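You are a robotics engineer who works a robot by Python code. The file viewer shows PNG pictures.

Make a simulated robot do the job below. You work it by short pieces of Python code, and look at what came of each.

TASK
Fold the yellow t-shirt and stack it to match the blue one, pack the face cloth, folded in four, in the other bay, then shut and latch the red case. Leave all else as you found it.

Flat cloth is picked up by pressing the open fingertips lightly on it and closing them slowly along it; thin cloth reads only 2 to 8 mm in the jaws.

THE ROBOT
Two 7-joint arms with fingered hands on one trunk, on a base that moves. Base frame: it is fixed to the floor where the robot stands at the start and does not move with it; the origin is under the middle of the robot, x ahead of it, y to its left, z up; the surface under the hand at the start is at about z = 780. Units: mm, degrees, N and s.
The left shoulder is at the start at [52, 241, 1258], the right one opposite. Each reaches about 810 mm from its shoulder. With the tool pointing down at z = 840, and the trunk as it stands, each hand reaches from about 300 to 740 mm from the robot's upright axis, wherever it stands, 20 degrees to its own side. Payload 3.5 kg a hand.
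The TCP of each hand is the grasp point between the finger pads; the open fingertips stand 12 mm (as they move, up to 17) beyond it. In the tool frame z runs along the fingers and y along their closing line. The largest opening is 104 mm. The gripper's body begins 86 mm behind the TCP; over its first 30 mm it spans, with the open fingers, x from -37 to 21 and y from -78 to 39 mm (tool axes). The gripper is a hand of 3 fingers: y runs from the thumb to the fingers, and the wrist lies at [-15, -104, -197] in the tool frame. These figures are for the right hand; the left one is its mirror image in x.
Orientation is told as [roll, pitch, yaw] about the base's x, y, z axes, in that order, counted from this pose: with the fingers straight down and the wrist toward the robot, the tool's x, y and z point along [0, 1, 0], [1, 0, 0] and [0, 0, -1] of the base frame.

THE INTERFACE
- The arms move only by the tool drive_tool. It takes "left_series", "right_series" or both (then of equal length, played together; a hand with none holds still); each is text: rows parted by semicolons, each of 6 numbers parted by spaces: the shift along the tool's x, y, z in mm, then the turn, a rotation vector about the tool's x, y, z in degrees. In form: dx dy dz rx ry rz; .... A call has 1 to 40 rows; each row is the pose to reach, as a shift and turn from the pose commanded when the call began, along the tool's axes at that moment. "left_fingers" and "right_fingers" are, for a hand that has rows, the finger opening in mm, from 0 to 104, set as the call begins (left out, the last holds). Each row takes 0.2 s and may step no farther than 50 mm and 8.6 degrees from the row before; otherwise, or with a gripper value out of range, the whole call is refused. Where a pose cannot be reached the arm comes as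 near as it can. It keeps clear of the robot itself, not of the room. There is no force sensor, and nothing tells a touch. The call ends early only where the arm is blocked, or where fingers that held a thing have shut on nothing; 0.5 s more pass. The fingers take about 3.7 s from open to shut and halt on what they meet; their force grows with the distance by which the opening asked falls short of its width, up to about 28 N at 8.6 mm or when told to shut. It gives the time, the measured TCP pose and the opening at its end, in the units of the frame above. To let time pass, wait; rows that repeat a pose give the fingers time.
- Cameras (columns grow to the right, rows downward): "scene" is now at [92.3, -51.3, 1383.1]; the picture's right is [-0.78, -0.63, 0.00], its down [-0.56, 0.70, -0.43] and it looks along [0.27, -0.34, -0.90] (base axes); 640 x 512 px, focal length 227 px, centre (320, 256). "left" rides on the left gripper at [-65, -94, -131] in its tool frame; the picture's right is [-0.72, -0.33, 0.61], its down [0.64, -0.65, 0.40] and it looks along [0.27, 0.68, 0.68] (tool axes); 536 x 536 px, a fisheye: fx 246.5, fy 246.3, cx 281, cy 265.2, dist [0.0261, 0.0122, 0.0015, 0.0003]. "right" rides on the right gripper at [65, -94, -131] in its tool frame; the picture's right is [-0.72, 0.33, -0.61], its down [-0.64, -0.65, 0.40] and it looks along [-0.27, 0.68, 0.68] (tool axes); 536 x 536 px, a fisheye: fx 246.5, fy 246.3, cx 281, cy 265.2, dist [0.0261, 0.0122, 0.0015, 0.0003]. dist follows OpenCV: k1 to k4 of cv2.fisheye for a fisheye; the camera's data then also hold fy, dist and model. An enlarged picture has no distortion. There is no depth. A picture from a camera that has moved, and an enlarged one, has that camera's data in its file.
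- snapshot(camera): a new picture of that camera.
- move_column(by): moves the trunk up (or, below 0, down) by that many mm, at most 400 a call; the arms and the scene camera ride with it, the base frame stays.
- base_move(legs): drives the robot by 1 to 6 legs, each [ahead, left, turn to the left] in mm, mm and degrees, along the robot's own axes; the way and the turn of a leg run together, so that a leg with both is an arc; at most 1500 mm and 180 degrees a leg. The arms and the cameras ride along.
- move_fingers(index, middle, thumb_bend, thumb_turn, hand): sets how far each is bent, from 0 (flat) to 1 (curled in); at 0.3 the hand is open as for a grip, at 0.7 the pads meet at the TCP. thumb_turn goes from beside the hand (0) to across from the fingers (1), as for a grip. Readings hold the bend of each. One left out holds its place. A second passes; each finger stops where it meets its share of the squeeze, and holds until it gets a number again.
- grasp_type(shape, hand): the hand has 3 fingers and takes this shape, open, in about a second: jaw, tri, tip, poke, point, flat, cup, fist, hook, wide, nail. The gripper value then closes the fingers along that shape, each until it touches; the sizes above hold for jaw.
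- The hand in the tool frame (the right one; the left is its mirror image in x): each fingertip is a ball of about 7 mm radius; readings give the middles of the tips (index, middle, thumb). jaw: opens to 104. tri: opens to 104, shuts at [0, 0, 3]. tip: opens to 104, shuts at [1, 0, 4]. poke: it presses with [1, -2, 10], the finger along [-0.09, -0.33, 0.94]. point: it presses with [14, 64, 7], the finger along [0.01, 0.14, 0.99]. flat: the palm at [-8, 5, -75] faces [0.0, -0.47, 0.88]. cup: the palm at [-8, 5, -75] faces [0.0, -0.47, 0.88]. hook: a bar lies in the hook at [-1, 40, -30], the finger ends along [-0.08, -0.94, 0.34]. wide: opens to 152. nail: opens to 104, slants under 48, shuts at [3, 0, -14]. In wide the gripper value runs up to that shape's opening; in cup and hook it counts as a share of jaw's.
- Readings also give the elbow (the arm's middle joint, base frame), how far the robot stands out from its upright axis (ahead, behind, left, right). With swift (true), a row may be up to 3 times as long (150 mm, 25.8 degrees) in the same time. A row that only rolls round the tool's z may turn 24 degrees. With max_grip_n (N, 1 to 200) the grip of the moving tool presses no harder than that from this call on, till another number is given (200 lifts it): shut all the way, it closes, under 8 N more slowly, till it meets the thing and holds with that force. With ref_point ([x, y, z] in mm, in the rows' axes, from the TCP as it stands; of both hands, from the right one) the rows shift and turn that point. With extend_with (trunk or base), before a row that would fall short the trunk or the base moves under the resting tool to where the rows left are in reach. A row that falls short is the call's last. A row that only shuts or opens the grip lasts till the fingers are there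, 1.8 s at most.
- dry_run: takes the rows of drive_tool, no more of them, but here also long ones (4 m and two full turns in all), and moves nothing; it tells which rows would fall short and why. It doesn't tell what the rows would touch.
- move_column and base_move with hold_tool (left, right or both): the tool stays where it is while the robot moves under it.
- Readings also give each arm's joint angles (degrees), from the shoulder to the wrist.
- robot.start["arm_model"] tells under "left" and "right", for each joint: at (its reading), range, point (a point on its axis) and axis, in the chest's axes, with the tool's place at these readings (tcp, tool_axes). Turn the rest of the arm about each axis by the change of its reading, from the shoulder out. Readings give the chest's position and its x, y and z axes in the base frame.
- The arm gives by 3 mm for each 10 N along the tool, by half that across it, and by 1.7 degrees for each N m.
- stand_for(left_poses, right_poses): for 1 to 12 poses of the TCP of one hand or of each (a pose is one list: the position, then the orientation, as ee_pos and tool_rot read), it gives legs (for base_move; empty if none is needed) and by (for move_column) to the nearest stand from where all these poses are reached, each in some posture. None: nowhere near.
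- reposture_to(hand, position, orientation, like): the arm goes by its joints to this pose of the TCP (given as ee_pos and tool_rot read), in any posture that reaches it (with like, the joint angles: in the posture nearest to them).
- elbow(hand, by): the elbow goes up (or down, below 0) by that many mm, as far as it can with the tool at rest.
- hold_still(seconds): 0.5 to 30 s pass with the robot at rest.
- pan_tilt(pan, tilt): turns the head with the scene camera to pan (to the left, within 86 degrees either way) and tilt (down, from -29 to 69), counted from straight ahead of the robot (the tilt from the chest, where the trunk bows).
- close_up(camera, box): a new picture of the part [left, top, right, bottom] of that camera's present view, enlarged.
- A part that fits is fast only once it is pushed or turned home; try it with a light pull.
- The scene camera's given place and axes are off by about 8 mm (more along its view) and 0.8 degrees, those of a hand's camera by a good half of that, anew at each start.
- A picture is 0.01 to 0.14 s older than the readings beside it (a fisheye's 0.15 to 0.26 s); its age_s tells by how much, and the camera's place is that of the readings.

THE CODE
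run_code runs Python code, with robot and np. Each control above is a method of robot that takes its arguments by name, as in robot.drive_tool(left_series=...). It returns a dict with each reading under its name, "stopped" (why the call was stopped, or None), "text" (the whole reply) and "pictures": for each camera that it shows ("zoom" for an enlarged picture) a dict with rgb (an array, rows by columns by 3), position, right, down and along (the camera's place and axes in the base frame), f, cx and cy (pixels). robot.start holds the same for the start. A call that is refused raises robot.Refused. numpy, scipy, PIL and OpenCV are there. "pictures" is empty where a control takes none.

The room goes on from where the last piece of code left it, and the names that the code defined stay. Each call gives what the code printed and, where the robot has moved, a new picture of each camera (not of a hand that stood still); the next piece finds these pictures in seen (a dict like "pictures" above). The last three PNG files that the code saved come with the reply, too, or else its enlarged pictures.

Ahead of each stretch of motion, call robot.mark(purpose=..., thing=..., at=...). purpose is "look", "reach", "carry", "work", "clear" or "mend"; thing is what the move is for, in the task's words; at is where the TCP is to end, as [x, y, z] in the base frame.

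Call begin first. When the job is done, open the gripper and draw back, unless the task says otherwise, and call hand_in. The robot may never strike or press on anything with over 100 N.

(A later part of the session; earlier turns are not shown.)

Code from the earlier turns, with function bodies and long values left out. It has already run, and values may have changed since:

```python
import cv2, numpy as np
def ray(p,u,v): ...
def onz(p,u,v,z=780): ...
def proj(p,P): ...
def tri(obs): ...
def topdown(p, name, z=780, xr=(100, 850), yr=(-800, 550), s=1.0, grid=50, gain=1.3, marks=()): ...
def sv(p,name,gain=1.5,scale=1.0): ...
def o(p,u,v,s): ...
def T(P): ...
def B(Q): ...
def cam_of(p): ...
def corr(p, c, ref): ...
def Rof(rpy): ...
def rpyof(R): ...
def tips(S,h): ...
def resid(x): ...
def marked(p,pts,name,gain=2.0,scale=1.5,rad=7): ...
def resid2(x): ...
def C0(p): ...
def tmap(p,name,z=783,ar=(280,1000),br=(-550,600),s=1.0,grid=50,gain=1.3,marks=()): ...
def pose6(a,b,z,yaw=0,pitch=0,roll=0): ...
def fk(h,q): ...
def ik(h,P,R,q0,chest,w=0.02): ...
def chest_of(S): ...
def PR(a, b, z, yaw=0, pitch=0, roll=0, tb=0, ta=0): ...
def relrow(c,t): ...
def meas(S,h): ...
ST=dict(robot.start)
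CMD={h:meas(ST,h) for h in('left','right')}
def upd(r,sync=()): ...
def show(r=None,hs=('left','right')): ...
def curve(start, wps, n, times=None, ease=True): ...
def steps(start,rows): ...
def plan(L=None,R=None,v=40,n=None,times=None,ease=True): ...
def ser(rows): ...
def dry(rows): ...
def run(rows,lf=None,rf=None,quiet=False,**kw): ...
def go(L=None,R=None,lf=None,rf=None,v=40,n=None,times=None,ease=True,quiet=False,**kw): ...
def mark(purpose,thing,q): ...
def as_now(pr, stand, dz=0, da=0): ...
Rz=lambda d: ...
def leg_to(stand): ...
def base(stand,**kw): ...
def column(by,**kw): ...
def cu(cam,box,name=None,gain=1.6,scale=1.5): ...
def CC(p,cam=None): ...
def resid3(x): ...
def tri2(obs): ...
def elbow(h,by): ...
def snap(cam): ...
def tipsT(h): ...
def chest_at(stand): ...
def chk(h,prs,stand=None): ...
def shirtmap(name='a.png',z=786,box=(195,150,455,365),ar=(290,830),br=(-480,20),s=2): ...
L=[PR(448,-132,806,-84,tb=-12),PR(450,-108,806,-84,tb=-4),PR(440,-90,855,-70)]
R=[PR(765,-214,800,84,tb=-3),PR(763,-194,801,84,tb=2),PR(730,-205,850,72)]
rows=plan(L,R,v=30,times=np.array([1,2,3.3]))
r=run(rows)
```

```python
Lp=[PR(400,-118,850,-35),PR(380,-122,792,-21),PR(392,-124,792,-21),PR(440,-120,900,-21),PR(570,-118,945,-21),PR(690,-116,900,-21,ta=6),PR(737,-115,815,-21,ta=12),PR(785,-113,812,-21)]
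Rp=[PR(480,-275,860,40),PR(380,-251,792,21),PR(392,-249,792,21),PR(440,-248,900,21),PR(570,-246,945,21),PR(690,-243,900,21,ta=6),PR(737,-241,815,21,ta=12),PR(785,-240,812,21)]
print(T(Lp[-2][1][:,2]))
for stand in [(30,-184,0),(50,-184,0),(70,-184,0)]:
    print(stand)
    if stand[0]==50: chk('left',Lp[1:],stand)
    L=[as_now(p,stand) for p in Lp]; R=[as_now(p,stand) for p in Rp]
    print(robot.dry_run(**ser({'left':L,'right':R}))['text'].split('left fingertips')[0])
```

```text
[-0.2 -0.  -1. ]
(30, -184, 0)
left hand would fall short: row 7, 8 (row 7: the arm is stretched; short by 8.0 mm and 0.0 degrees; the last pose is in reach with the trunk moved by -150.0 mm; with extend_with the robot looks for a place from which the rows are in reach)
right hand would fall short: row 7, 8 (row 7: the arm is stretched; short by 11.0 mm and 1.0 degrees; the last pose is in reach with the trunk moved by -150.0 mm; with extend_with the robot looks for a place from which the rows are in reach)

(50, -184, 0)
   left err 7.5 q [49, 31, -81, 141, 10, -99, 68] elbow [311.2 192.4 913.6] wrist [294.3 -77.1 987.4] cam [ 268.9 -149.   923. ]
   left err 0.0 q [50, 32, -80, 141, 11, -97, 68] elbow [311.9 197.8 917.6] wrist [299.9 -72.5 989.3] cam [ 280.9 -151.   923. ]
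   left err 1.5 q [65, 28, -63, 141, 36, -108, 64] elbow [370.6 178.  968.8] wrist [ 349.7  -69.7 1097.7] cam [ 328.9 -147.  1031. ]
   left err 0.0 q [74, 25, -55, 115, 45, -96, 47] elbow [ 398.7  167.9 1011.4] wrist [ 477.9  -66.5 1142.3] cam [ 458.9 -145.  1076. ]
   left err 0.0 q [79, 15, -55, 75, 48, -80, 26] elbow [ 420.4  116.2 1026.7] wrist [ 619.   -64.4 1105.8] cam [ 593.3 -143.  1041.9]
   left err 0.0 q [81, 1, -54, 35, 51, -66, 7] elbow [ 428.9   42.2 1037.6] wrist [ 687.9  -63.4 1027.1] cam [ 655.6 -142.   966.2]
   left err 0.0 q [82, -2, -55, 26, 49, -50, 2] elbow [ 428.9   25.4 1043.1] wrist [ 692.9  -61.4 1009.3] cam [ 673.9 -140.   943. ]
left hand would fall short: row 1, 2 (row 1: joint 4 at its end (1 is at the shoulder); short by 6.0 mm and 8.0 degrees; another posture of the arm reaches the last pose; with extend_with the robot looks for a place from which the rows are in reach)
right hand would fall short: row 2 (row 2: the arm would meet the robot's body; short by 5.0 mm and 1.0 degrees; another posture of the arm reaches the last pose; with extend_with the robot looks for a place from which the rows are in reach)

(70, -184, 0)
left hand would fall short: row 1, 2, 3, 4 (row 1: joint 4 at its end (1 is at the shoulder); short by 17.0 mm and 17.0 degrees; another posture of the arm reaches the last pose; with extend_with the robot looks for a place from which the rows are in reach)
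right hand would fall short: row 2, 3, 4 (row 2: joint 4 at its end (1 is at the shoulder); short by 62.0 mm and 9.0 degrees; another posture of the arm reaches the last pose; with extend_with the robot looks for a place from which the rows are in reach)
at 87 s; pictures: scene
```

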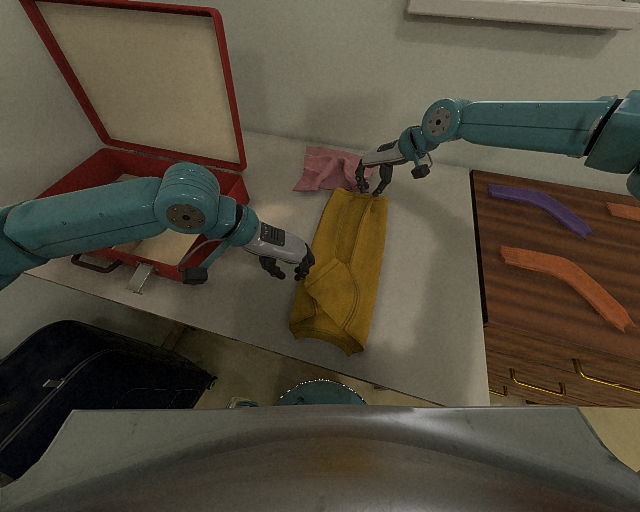

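```python
mark('reach','yellow t-shirt, both shoulders',(380,-122,820))
r=base((25,-184,0))
rows=plan([PR(390,-120,848,-40),PR(380,-122,822,-22)],[PR(470,-285,860,42),PR(380,-251,822,22)],v=45); dry(rows)
if not r['stopped']: r=run(rows,lf=28,rf=28)
print(tipsT('left'),tipsT('right'))
tmap(snap('left'),'a.png',z=786,ar=(300,480),br=(-300,-60),s=4,grid=20,gain=2,marks=list(tipsT('left'))+list(tipsT('right')))
tmap(snap('right'),'b.png',z=786,ar=(300,480),br=(-300,-60),s=4,grid=20,gain=2,marks=list(tipsT('left'))+list(tipsT('right')))
```

```text
left tcp [ 403.2 -117.9  855.2] err [0. 0. 0.] rpyT [  0.2   0.1 -85.9] w 17.6 elbow [ 328.5  253.7 1036. ] q [78, 45, -78, 126, 78, -59, -9]
right tcp [ 650.5 -308.4  850.3] err [0. 0. 0.] rpyT [ 0.   0.  55.9] w 15.6 elbow [ 385.3 -554.4 1133. ] q [105, 32, -113, 74, 114, -36, -25]
t 89.0 base [  25.  -176.7] 0.2 chest [  93.5 -180.  1129.4] travel [-223.0, 531.0]
every row is in reach
left fingertips at the last pose, as now bent (base frame): [[338.0, -239.0, 818.0], [348.0, -226.0, 818.0], [317.0, -215.0, 819.0]]
right fingertips at the last pose, as now bent (base frame): [[307.0, -341.0, 818.0], [309.0, -358.0, 818.0], [277.0, -350.0, 819.0]]
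left tcp [ 379.8 -122.3  821.5] err [-0.2 -0.3 -0.5] rpyT [  0.   0. -22.] w 27.9 elbow [320.7 202.4 957. ] q [62, 33, -82, 142, 21, -97, 72]
right tcp [ 379.4 -250.9  821.4] err [-0.6  0.1 -0.6] rpyT [ 0.1  0.  22.1] w 26.4 elbow [ 380.4 -559.  1091. ] q [96, 32, -115, 144, 27, -82, 100]
t 91.9 base [  24.8 -176.4] 0.2 chest [  93.3 -179.7 1129.6] travel [-223.0, 531.0]
[[ 396.8 -135.4  817.6]
 [ 403.3 -119.9  817.5]
 [ 359.1 -114.   817.8]] [[ 397.2 -237.8  817.2]
 [ 402.6 -253.4  817. ]
 [ 359.1 -258.8  818.3]]
at 92 s; pictures: scene, right, left, a.png, b.png
```

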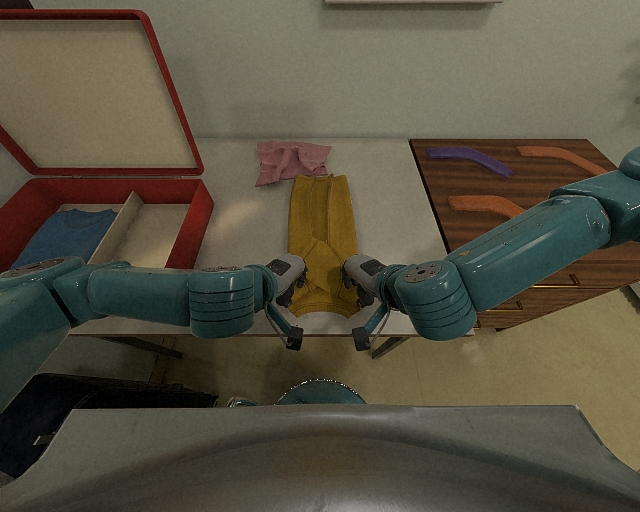

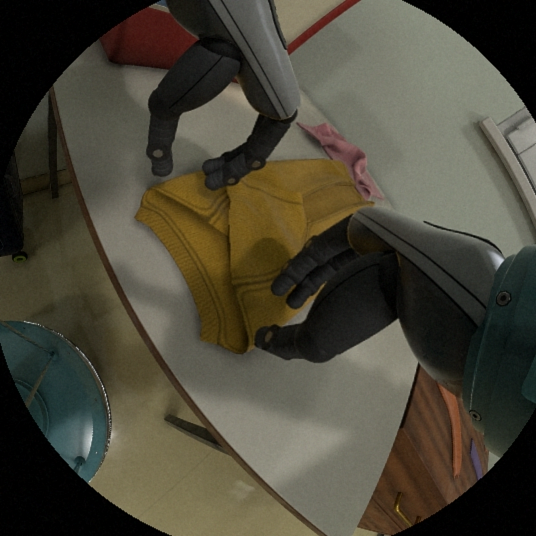

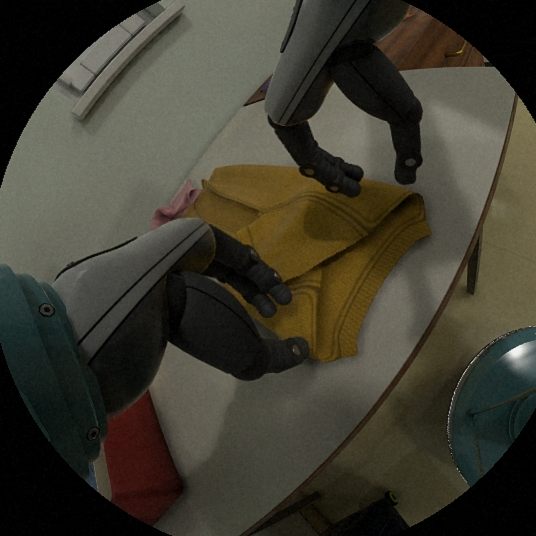

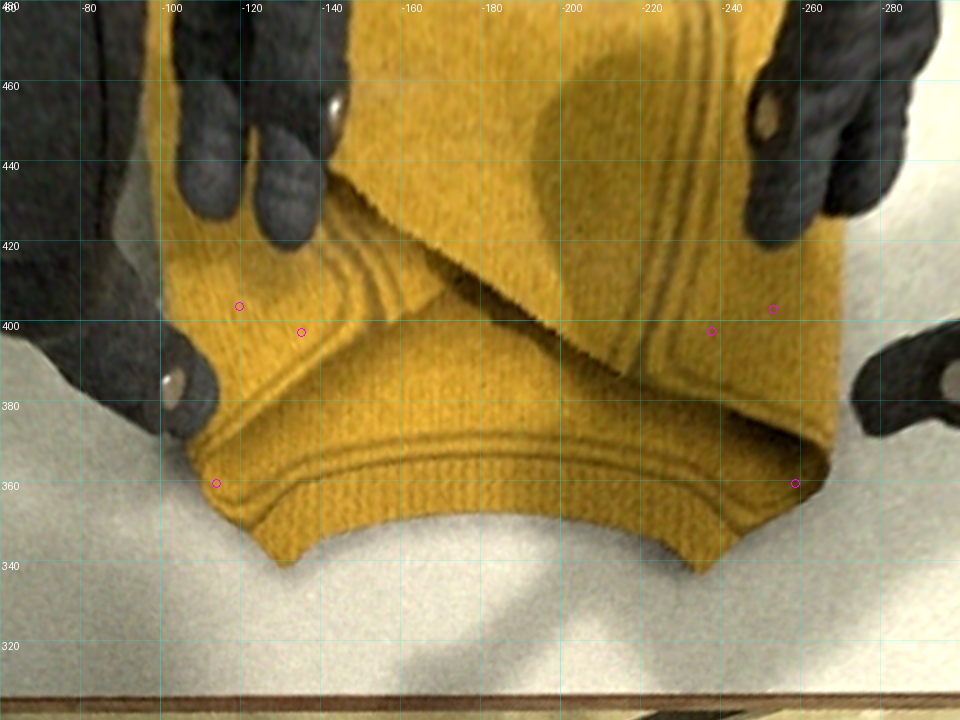

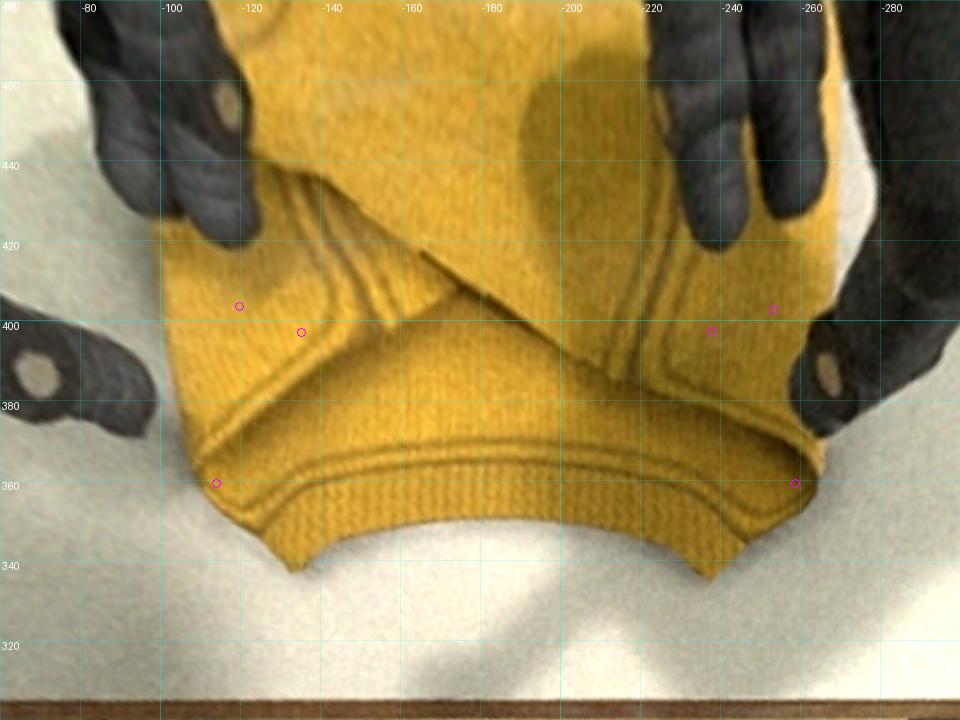

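```python
r=go([PR(378,-121,802,-22),PR(378,-121,791.5,-22)],[PR(378,-251,802,22),PR(378,-251,791.5,22)],n=5)
mark('work','yellow t-shirt: pinch both shoulders',(390,-124,792))
r=go([PR(390,-124,792,-22)],[PR(390,-248,792,22)],lf=0,rf=0,n=6,ease=False)
print(ST['left_fingertips'],ST['right_fingertips'])
k1=cu('left',[225,175,445,395],'a.png',2.4,1.7); k2=cu('right',[115,165,335,385],'b.png',2.2,1.7)
```

```text
left tcp [ 378.3 -121.5  794.2] err [ 0.3 -0.5  2.7] rpyT [  0.   -0.4 -22.1] w 28.2 elbow [306.7 207.6 946. ] q [58, 34, -85, 140, 15, -92, 72]
right tcp [ 378.5 -250.1  794.8] err [0.5 0.9 3.3] rpyT [-0.  -0.3 22.2] w 27.0 elbow [ 377.7 -556.7 1070. ] q [92, 32, -118, 141, 21, -81, 100]
t 93.3 base [  24.8 -176.4] 0.2 chest [  92.4 -179.6 1129.9] travel [-223.0, 531.0]
left tcp [ 389.4 -124.8  795.3] err [-0.6 -0.8  3.3] rpyT [ -0.1  -0.3 -22.1] w 0.0 elbow [311.3 205.9 948. ] q [59, 34, -84, 138, 17, -91, 71]
right tcp [ 390.  -246.9  795.3] err [-0.   1.1  3.3] rpyT [ 0.1 -0.2 22.3] w 0.0 elbow [ 380.2 -554.9 1077. ] q [94, 32, -118, 139, 23, -78, 100]
t 95.0 base [  24.8 -176.4] 0.2 chest [  92.5 -179.7 1129.5] travel [-223.0, 531.0]
[[-6.1, 4.0, 4.2], [10.6, 5.6, 4.5], [-0.8, -9.9, 4.4]] [[6.0, 3.6, 3.8], [-10.1, 3.4, 3.5], [0.0, -12.0, 4.0]]
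at 95 s; pictures: scene, right, left, a.png, b.png
```

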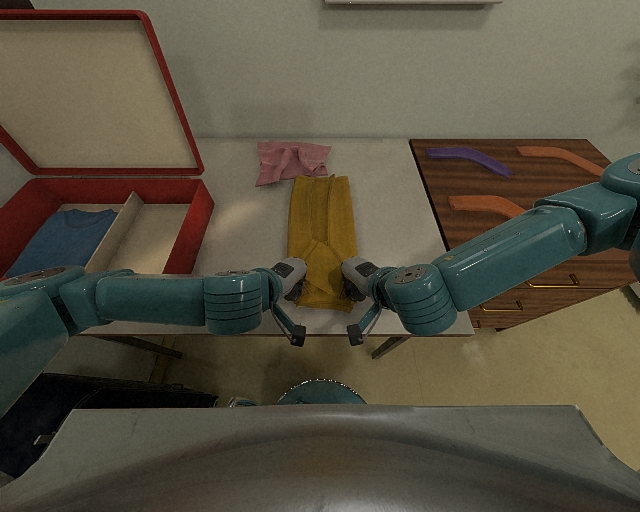

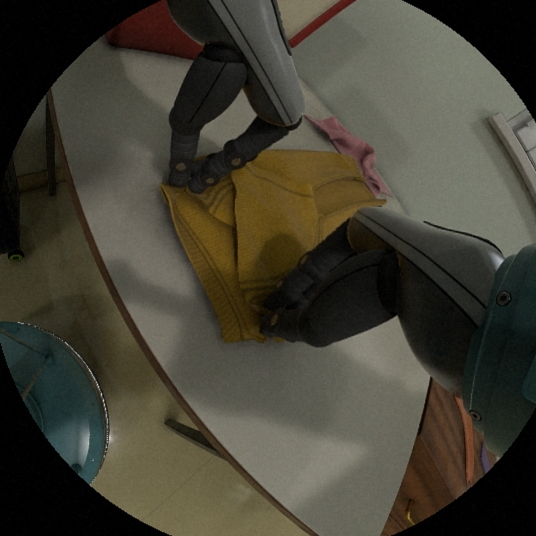

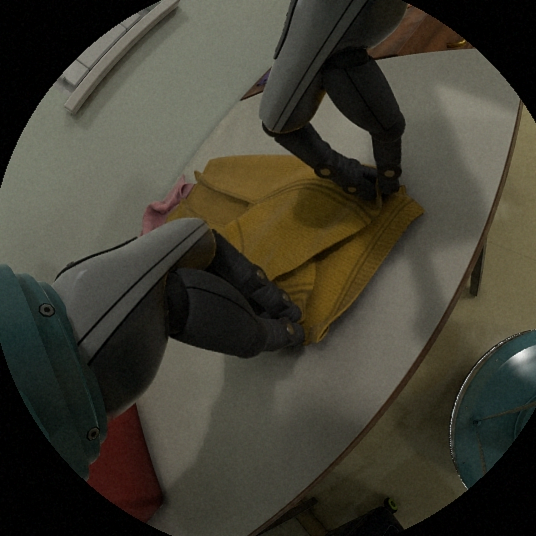

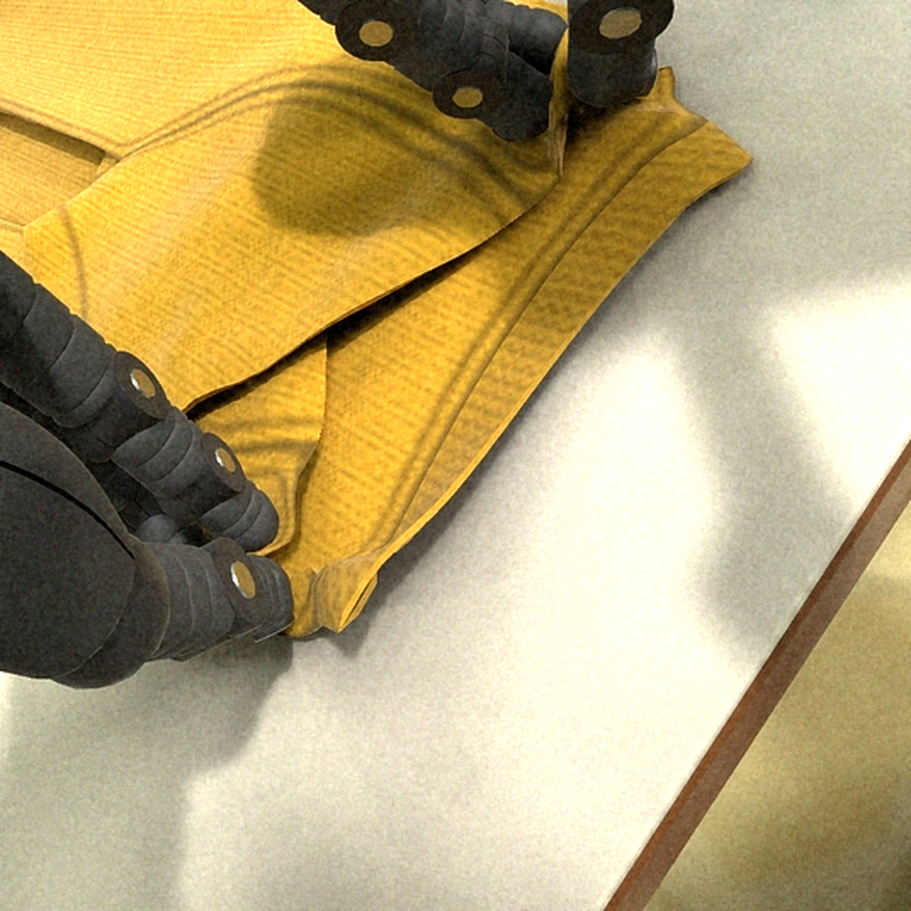

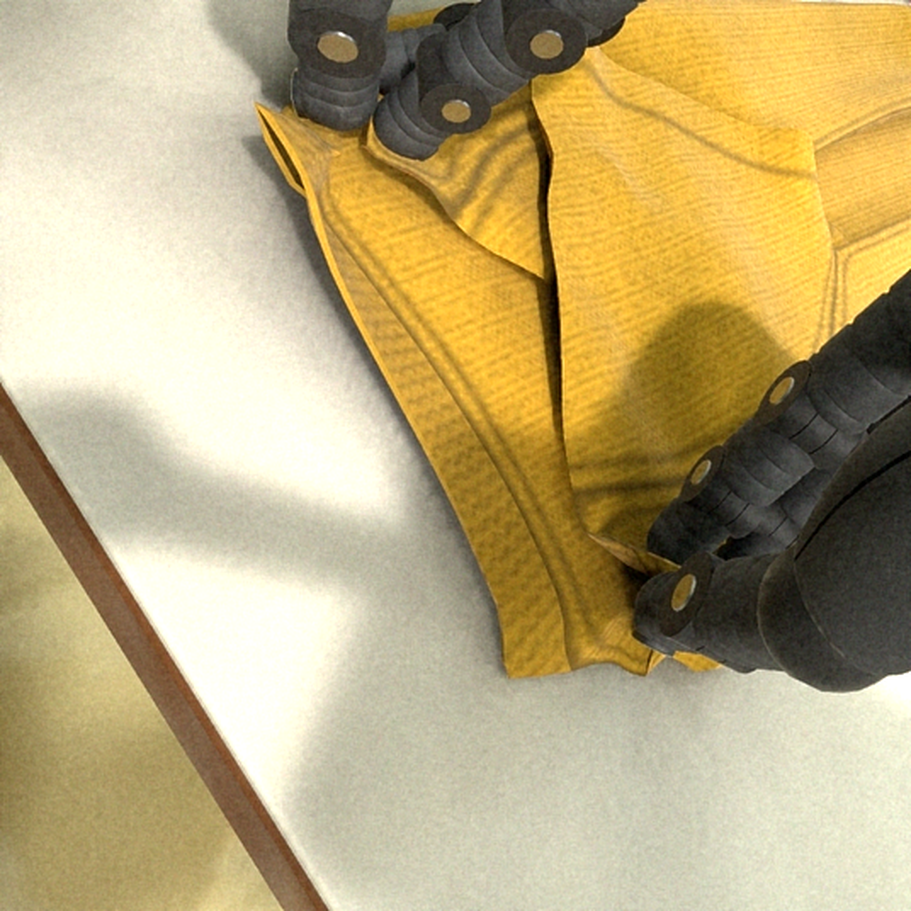

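```python
mark('work','yellow t-shirt: fold the collar half over to the hem',(735,-115,815))
rows=plan([PR(398,-123,830,-22),PR(420,-121,875,-22)],[PR(398,-248,830,22),PR(420,-248,875,22)],v=30); dry(rows)
r=run(rows)
k1=cu('left',[225,160,485,420],'a.png',2.4,1.7); k2=cu('right',[85,150,345,410],'b.png',2.2,1.7)
```

```text
every row is in reach
left fingertips at the last pose, as now bent (base frame): [[367.0, -242.0, 871.0], [377.0, -228.0, 872.0], [361.0, -231.0, 871.0]]
right fingertips at the last pose, as now bent (base frame): [[335.0, -351.0, 871.0], [336.0, -367.0, 872.0], [321.0, -358.0, 871.0]]
left tcp [ 419.7 -121.2  875.6] err [-0.3 -0.2  0.6] rpyT [  0.    0.  -22.1] w 0.0 elbow [345.9 198.4 989. ] q [69, 32, -72, 139, 35, -98, 68]
right tcp [ 419.9 -247.9  875.1] err [-0.1  0.1  0.1] rpyT [ 0.   0.1 22.2] w 0.0 elbow [ 377.2 -569.3 1138. ] q [106, 35, -108, 140, 43, -76, 93]
t 96.7 base [  24.8 -176.4] 0.2 chest [  93.5 -179.7 1128.9] travel [-223.0, 531.0]
at 97 s; pictures: scene, right, left, a.png, b.png
```

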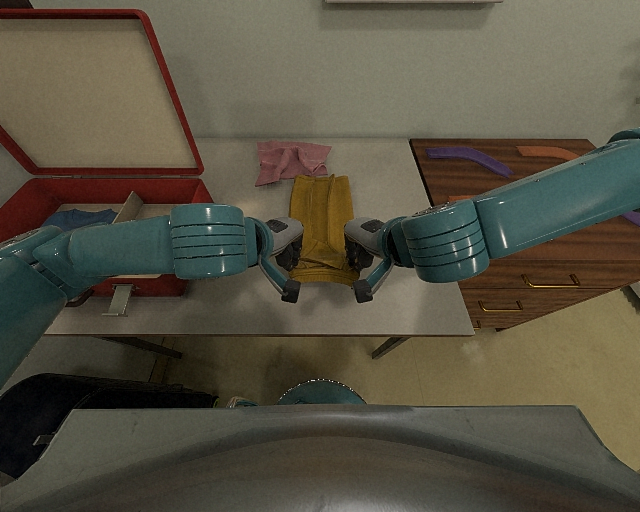

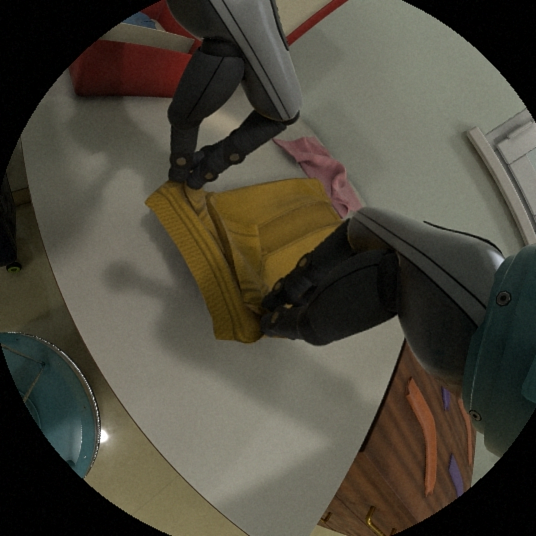

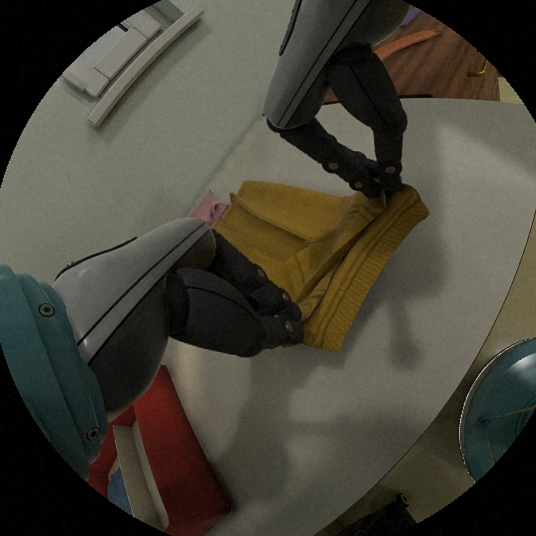

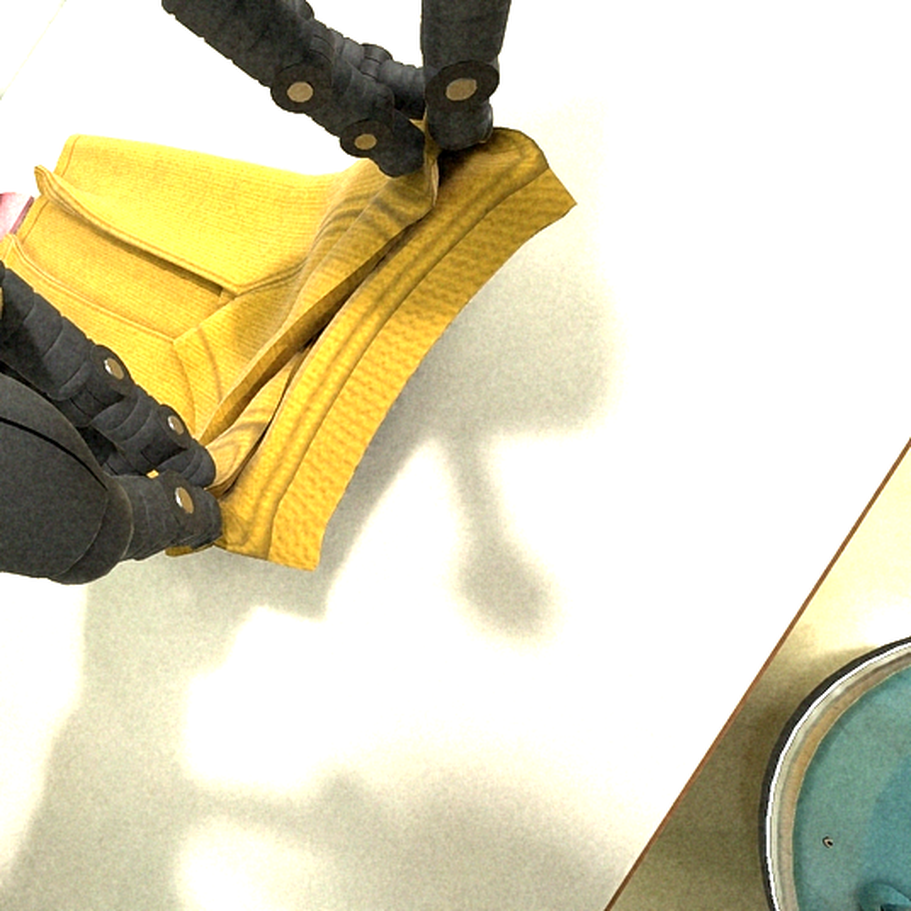

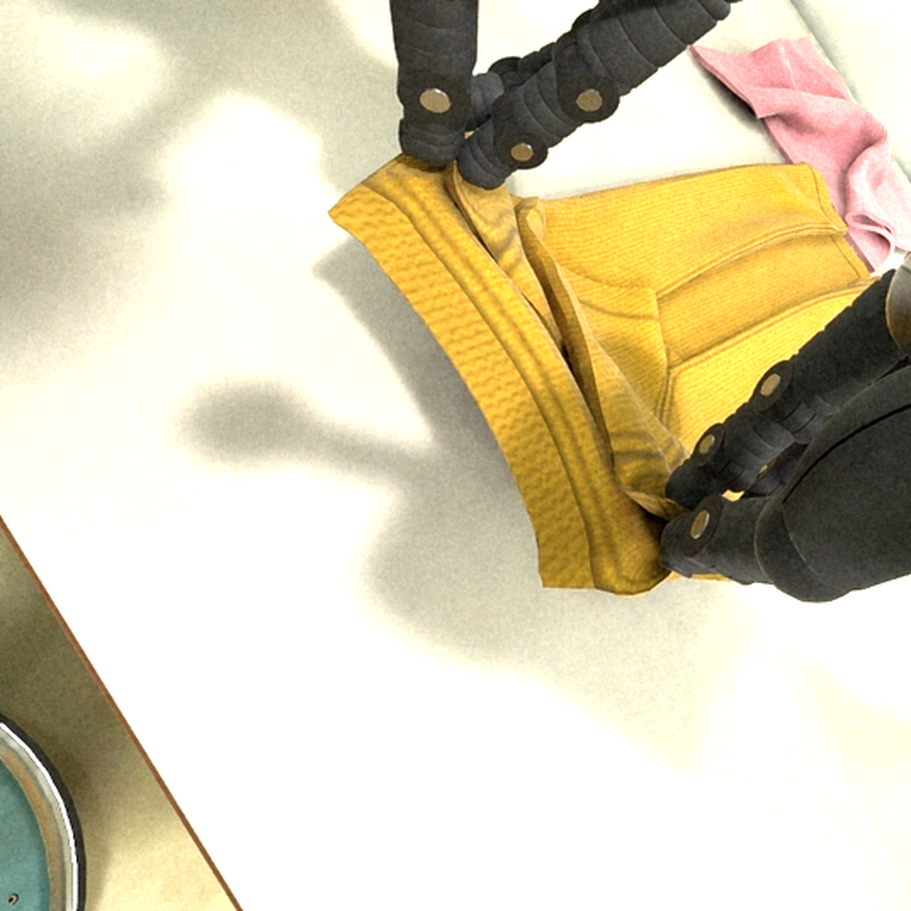

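```python
rows=plan([PR(465,-120,920,-22,ta=3),PR(525,-119,940,-22,ta=8)],[PR(465,-247,920,22,ta=3),PR(525,-246,940,22,ta=8)],v=40); dry(rows)
r=run(rows)
if not r['stopped']: r=base((93,-177,0))
pl,pr=T(CMD['left'][0]),T(CMD['right'][0])
rows=plan([PR(665,-116,912,-21,ta=16),PR(708,-114,865,-20,ta=23),PR(722,-113,825,-20,ta=27)],[PR(665,-243,912,21,ta=16),PR(708,-241,865,20,ta=23),PR(722,-240,825,20,ta=27)],v=35); dry(rows)
if not r['stopped']: r=run(rows)
shirtmap(box=(240,130,400,290),z=800,ar=(500,860),br=(-360,0),s=2.8)
k2=cu('right',[85,150,345,410],'b.png',2.2,1.7)
```

```text
every row is in reach
left fingertips at the last pose, as now bent (base frame): [[468.0, -270.0, 936.0], [475.0, -254.0, 938.0], [461.0, -258.0, 937.0]]
right fingertips at the last pose, as now bent (base frame): [[435.0, -378.0, 936.0], [436.0, -398.0, 936.0], [422.0, -386.0, 937.0]]
left tcp [ 524.7 -118.9  940.7] err [-0.3  0.1  0.7] rpyT [ -2.8   7.2 -22.3] w 0.0 elbow [ 378.8  178.9 1042. ] q [81, 28, -61, 112, 57, -93, 51]
right tcp [ 524.6 -245.3  940.3] err [-0.4  0.7  0.3] rpyT [ 3.2  7.1 22.5] w 0.0 elbow [ 374.8 -564.8 1177. ] q [114, 34, -100, 113, 73, -65, 64]
t 99.1 base [  24.7 -176.4] 0.2 chest [  93.2 -179.5 1129.7] travel [-223.0, 531.0]
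left tcp [ 593.  -121.9  940.6] err [0. 0. 0.] rpyT [ -2.9   7.4 -22.5] w 0.0 elbow [ 448.3  176.6 1042. ] q [81, 28, -61, 112, 57, -93, 51]
right tcp [ 592.6 -248.8  940.4] err [0. 0. 0.] rpyT [ 3.3  7.3 22.2] w 0.0 elbow [ 441.2 -567.  1177. ] q [113, 34, -100, 113, 73, -65, 63]
t 100.6 base [  90.  -179.1] -0.3 chest [ 161.4 -181.  1129.8] travel [-224.0, 530.0]
every row is in reach
left fingertips at the last pose, as now bent (base frame): [[658.0, -320.0, 821.0], [665.0, -304.0, 822.0], [652.0, -309.0, 825.0]]
right fingertips at the last pose, as now bent (base frame): [[625.0, -427.0, 821.0], [625.0, -447.0, 819.0], [613.0, -436.0, 826.0]]
left tcp [ 722.6 -113.3  825.5] err [ 0.6 -0.3  0.5] rpyT [-10.   25.  -22.2] w 0.0 elbow [ 474.9   55.1 1047. ] q [84, 4, -62, 39, 64, -79, 12]
right tcp [ 722.5 -239.2  825.1] err [0.5 0.8 0.1] rpyT [10.1 25.1 22.2] w 0.0 elbow [ 481.2 -413.3 1084. ] q [94, 4, -94, 36, 95, -68, 14]
t 102.4 base [  90.3 -179.1] -0.3 chest [ 161.9 -181.1 1129.8] travel [-224.0, 530.0]
at 103 s; pictures: scene, right, left, a.png, b.png
```

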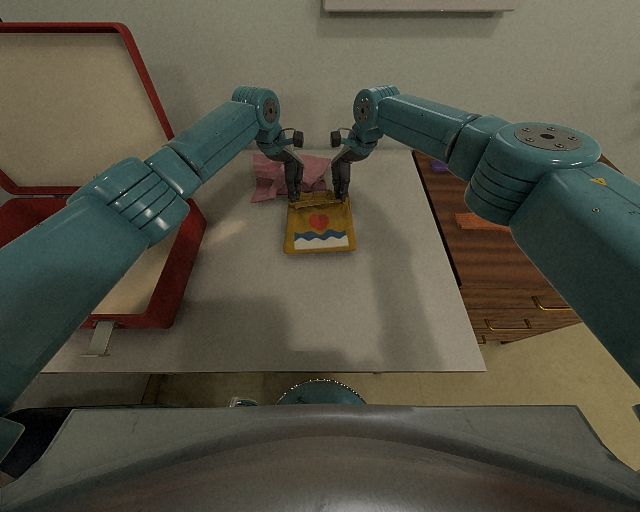

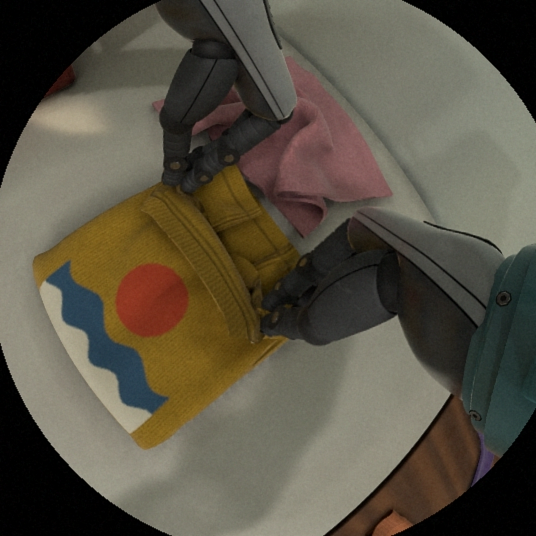

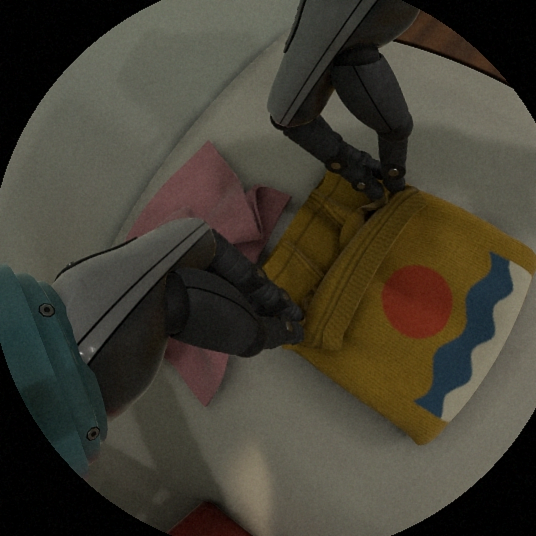

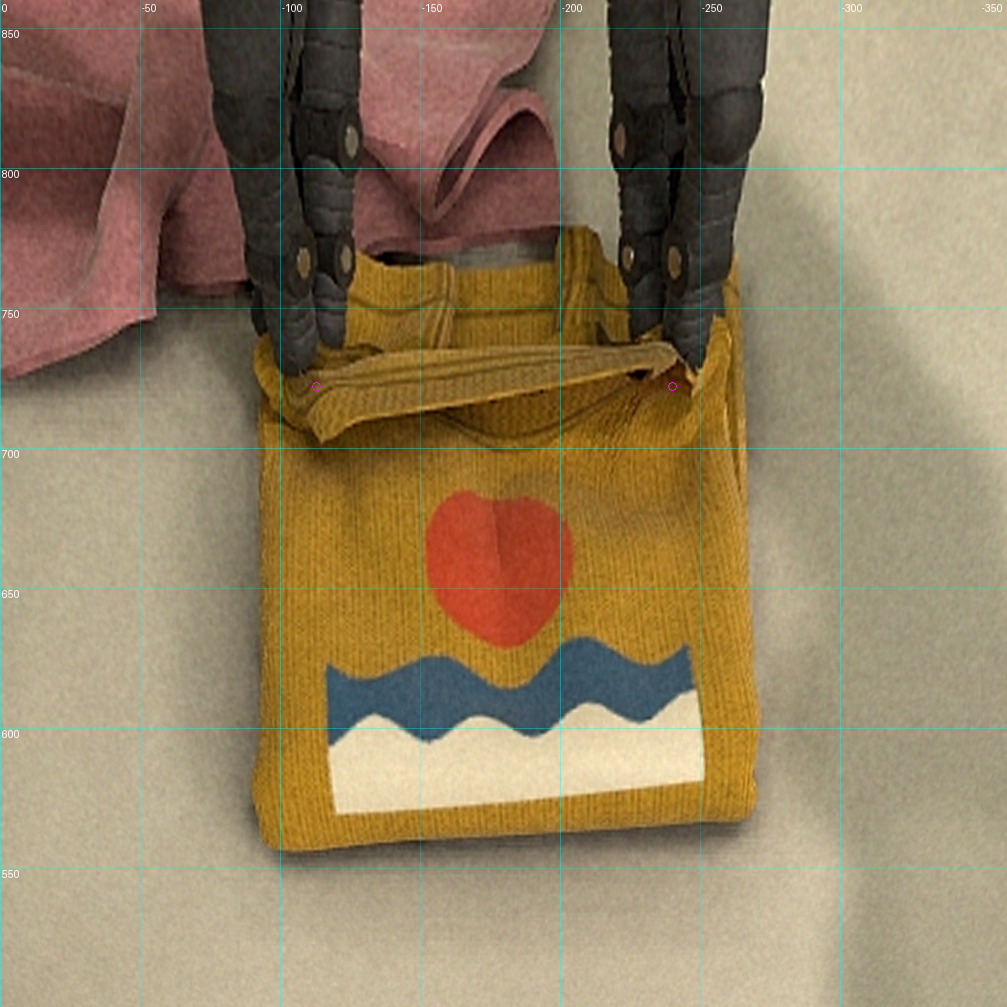

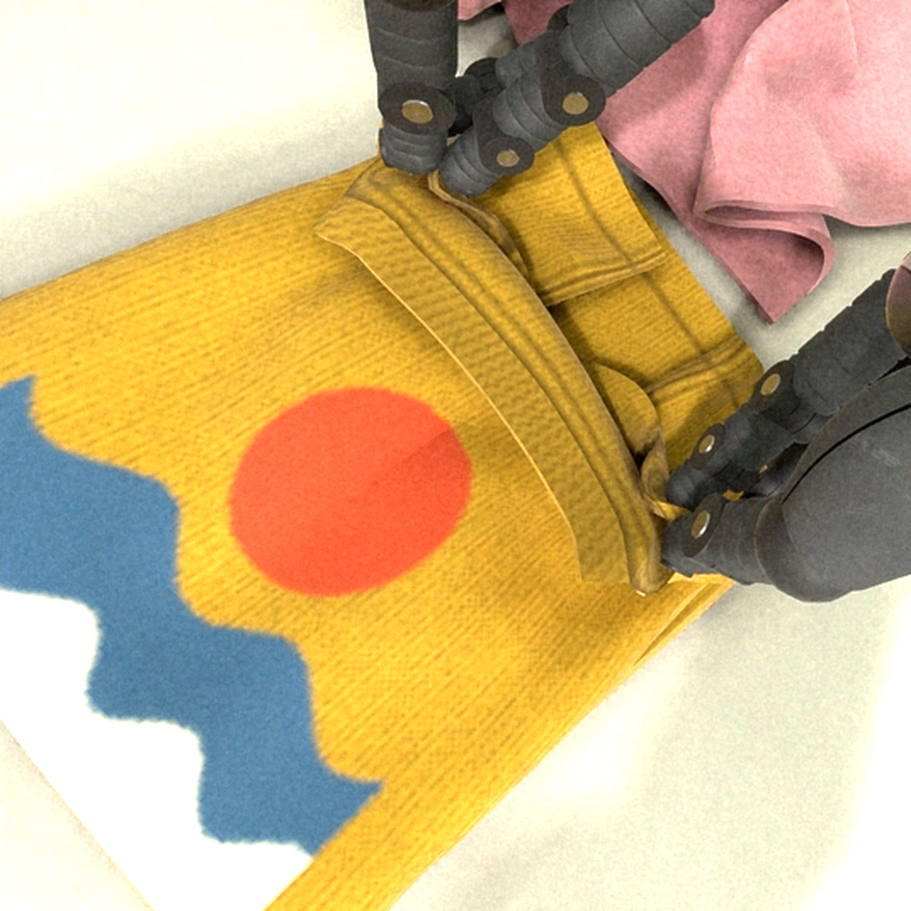

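```python
r=go([PR(743,-111,817,-20,ta=23)],[PR(732,-243,817,20,ta=25)],n=4,quiet=True)
mark('clear','yellow t-shirt: let the shoulders go and stroke them flat',(790,-112,845))
r=go([PR(747,-111,816,-20,ta=18)],[PR(737,-243,816,20,ta=20)],lf=16,rf=16,n=4,quiet=True)
rows=plan([PR(768,-110,813,-20,ta=8),PR(792,-110,813,-20,ta=2),PR(785,-108,860,-22,ta=0)],[PR(762,-244,813,20,ta=8),PR(790,-244,813,20,ta=2),PR(785,-246,860,22,ta=0)],v=28); dry(rows)
r=run(rows)
sA=shirtmap(box=(240,130,400,290),z=800,ar=(500,860),br=(-360,0),s=2.8)
k2=cu('right',[60,200,320,460],'b.png',2.2,1.7); k1=cu('left',[250,200,510,460],'c.png',2.2,1.7)
```

```text
every row is in reach
left fingertips at the last pose, as now bent (base frame): [[730.0, -341.0, 856.0], [742.0, -328.0, 856.0], [710.0, -317.0, 857.0]]
right fingertips at the last pose, as now bent (base frame): [[698.0, -451.0, 856.0], [699.0, -468.0, 856.0], [667.0, -460.0, 857.0]]
left tcp [ 785.9 -107.8  860. ] err [0.9 0.2 0. ] rpyT [  0.2   0.1 -21.8] w 15.6 elbow [ 467.8  107.3 1037. ] q [82, 14, -65, 61, 51, -62, 22]
right tcp [ 785.6 -246.   859.5] err [ 0.6 -0.  -0.5] rpyT [-0.2  0.1 21.9] w 17.9 elbow [ 480.3 -470.  1111. ] q [100, 14, -102, 60, 76, -45, 32]
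t 107.0 base [  90.3 -179.1] -0.3 chest [ 162.3 -180.9 1129.5] travel [-224.0, 530.0]
at 107 s; pictures: scene, right, left, a.png, b.png, c.png
```

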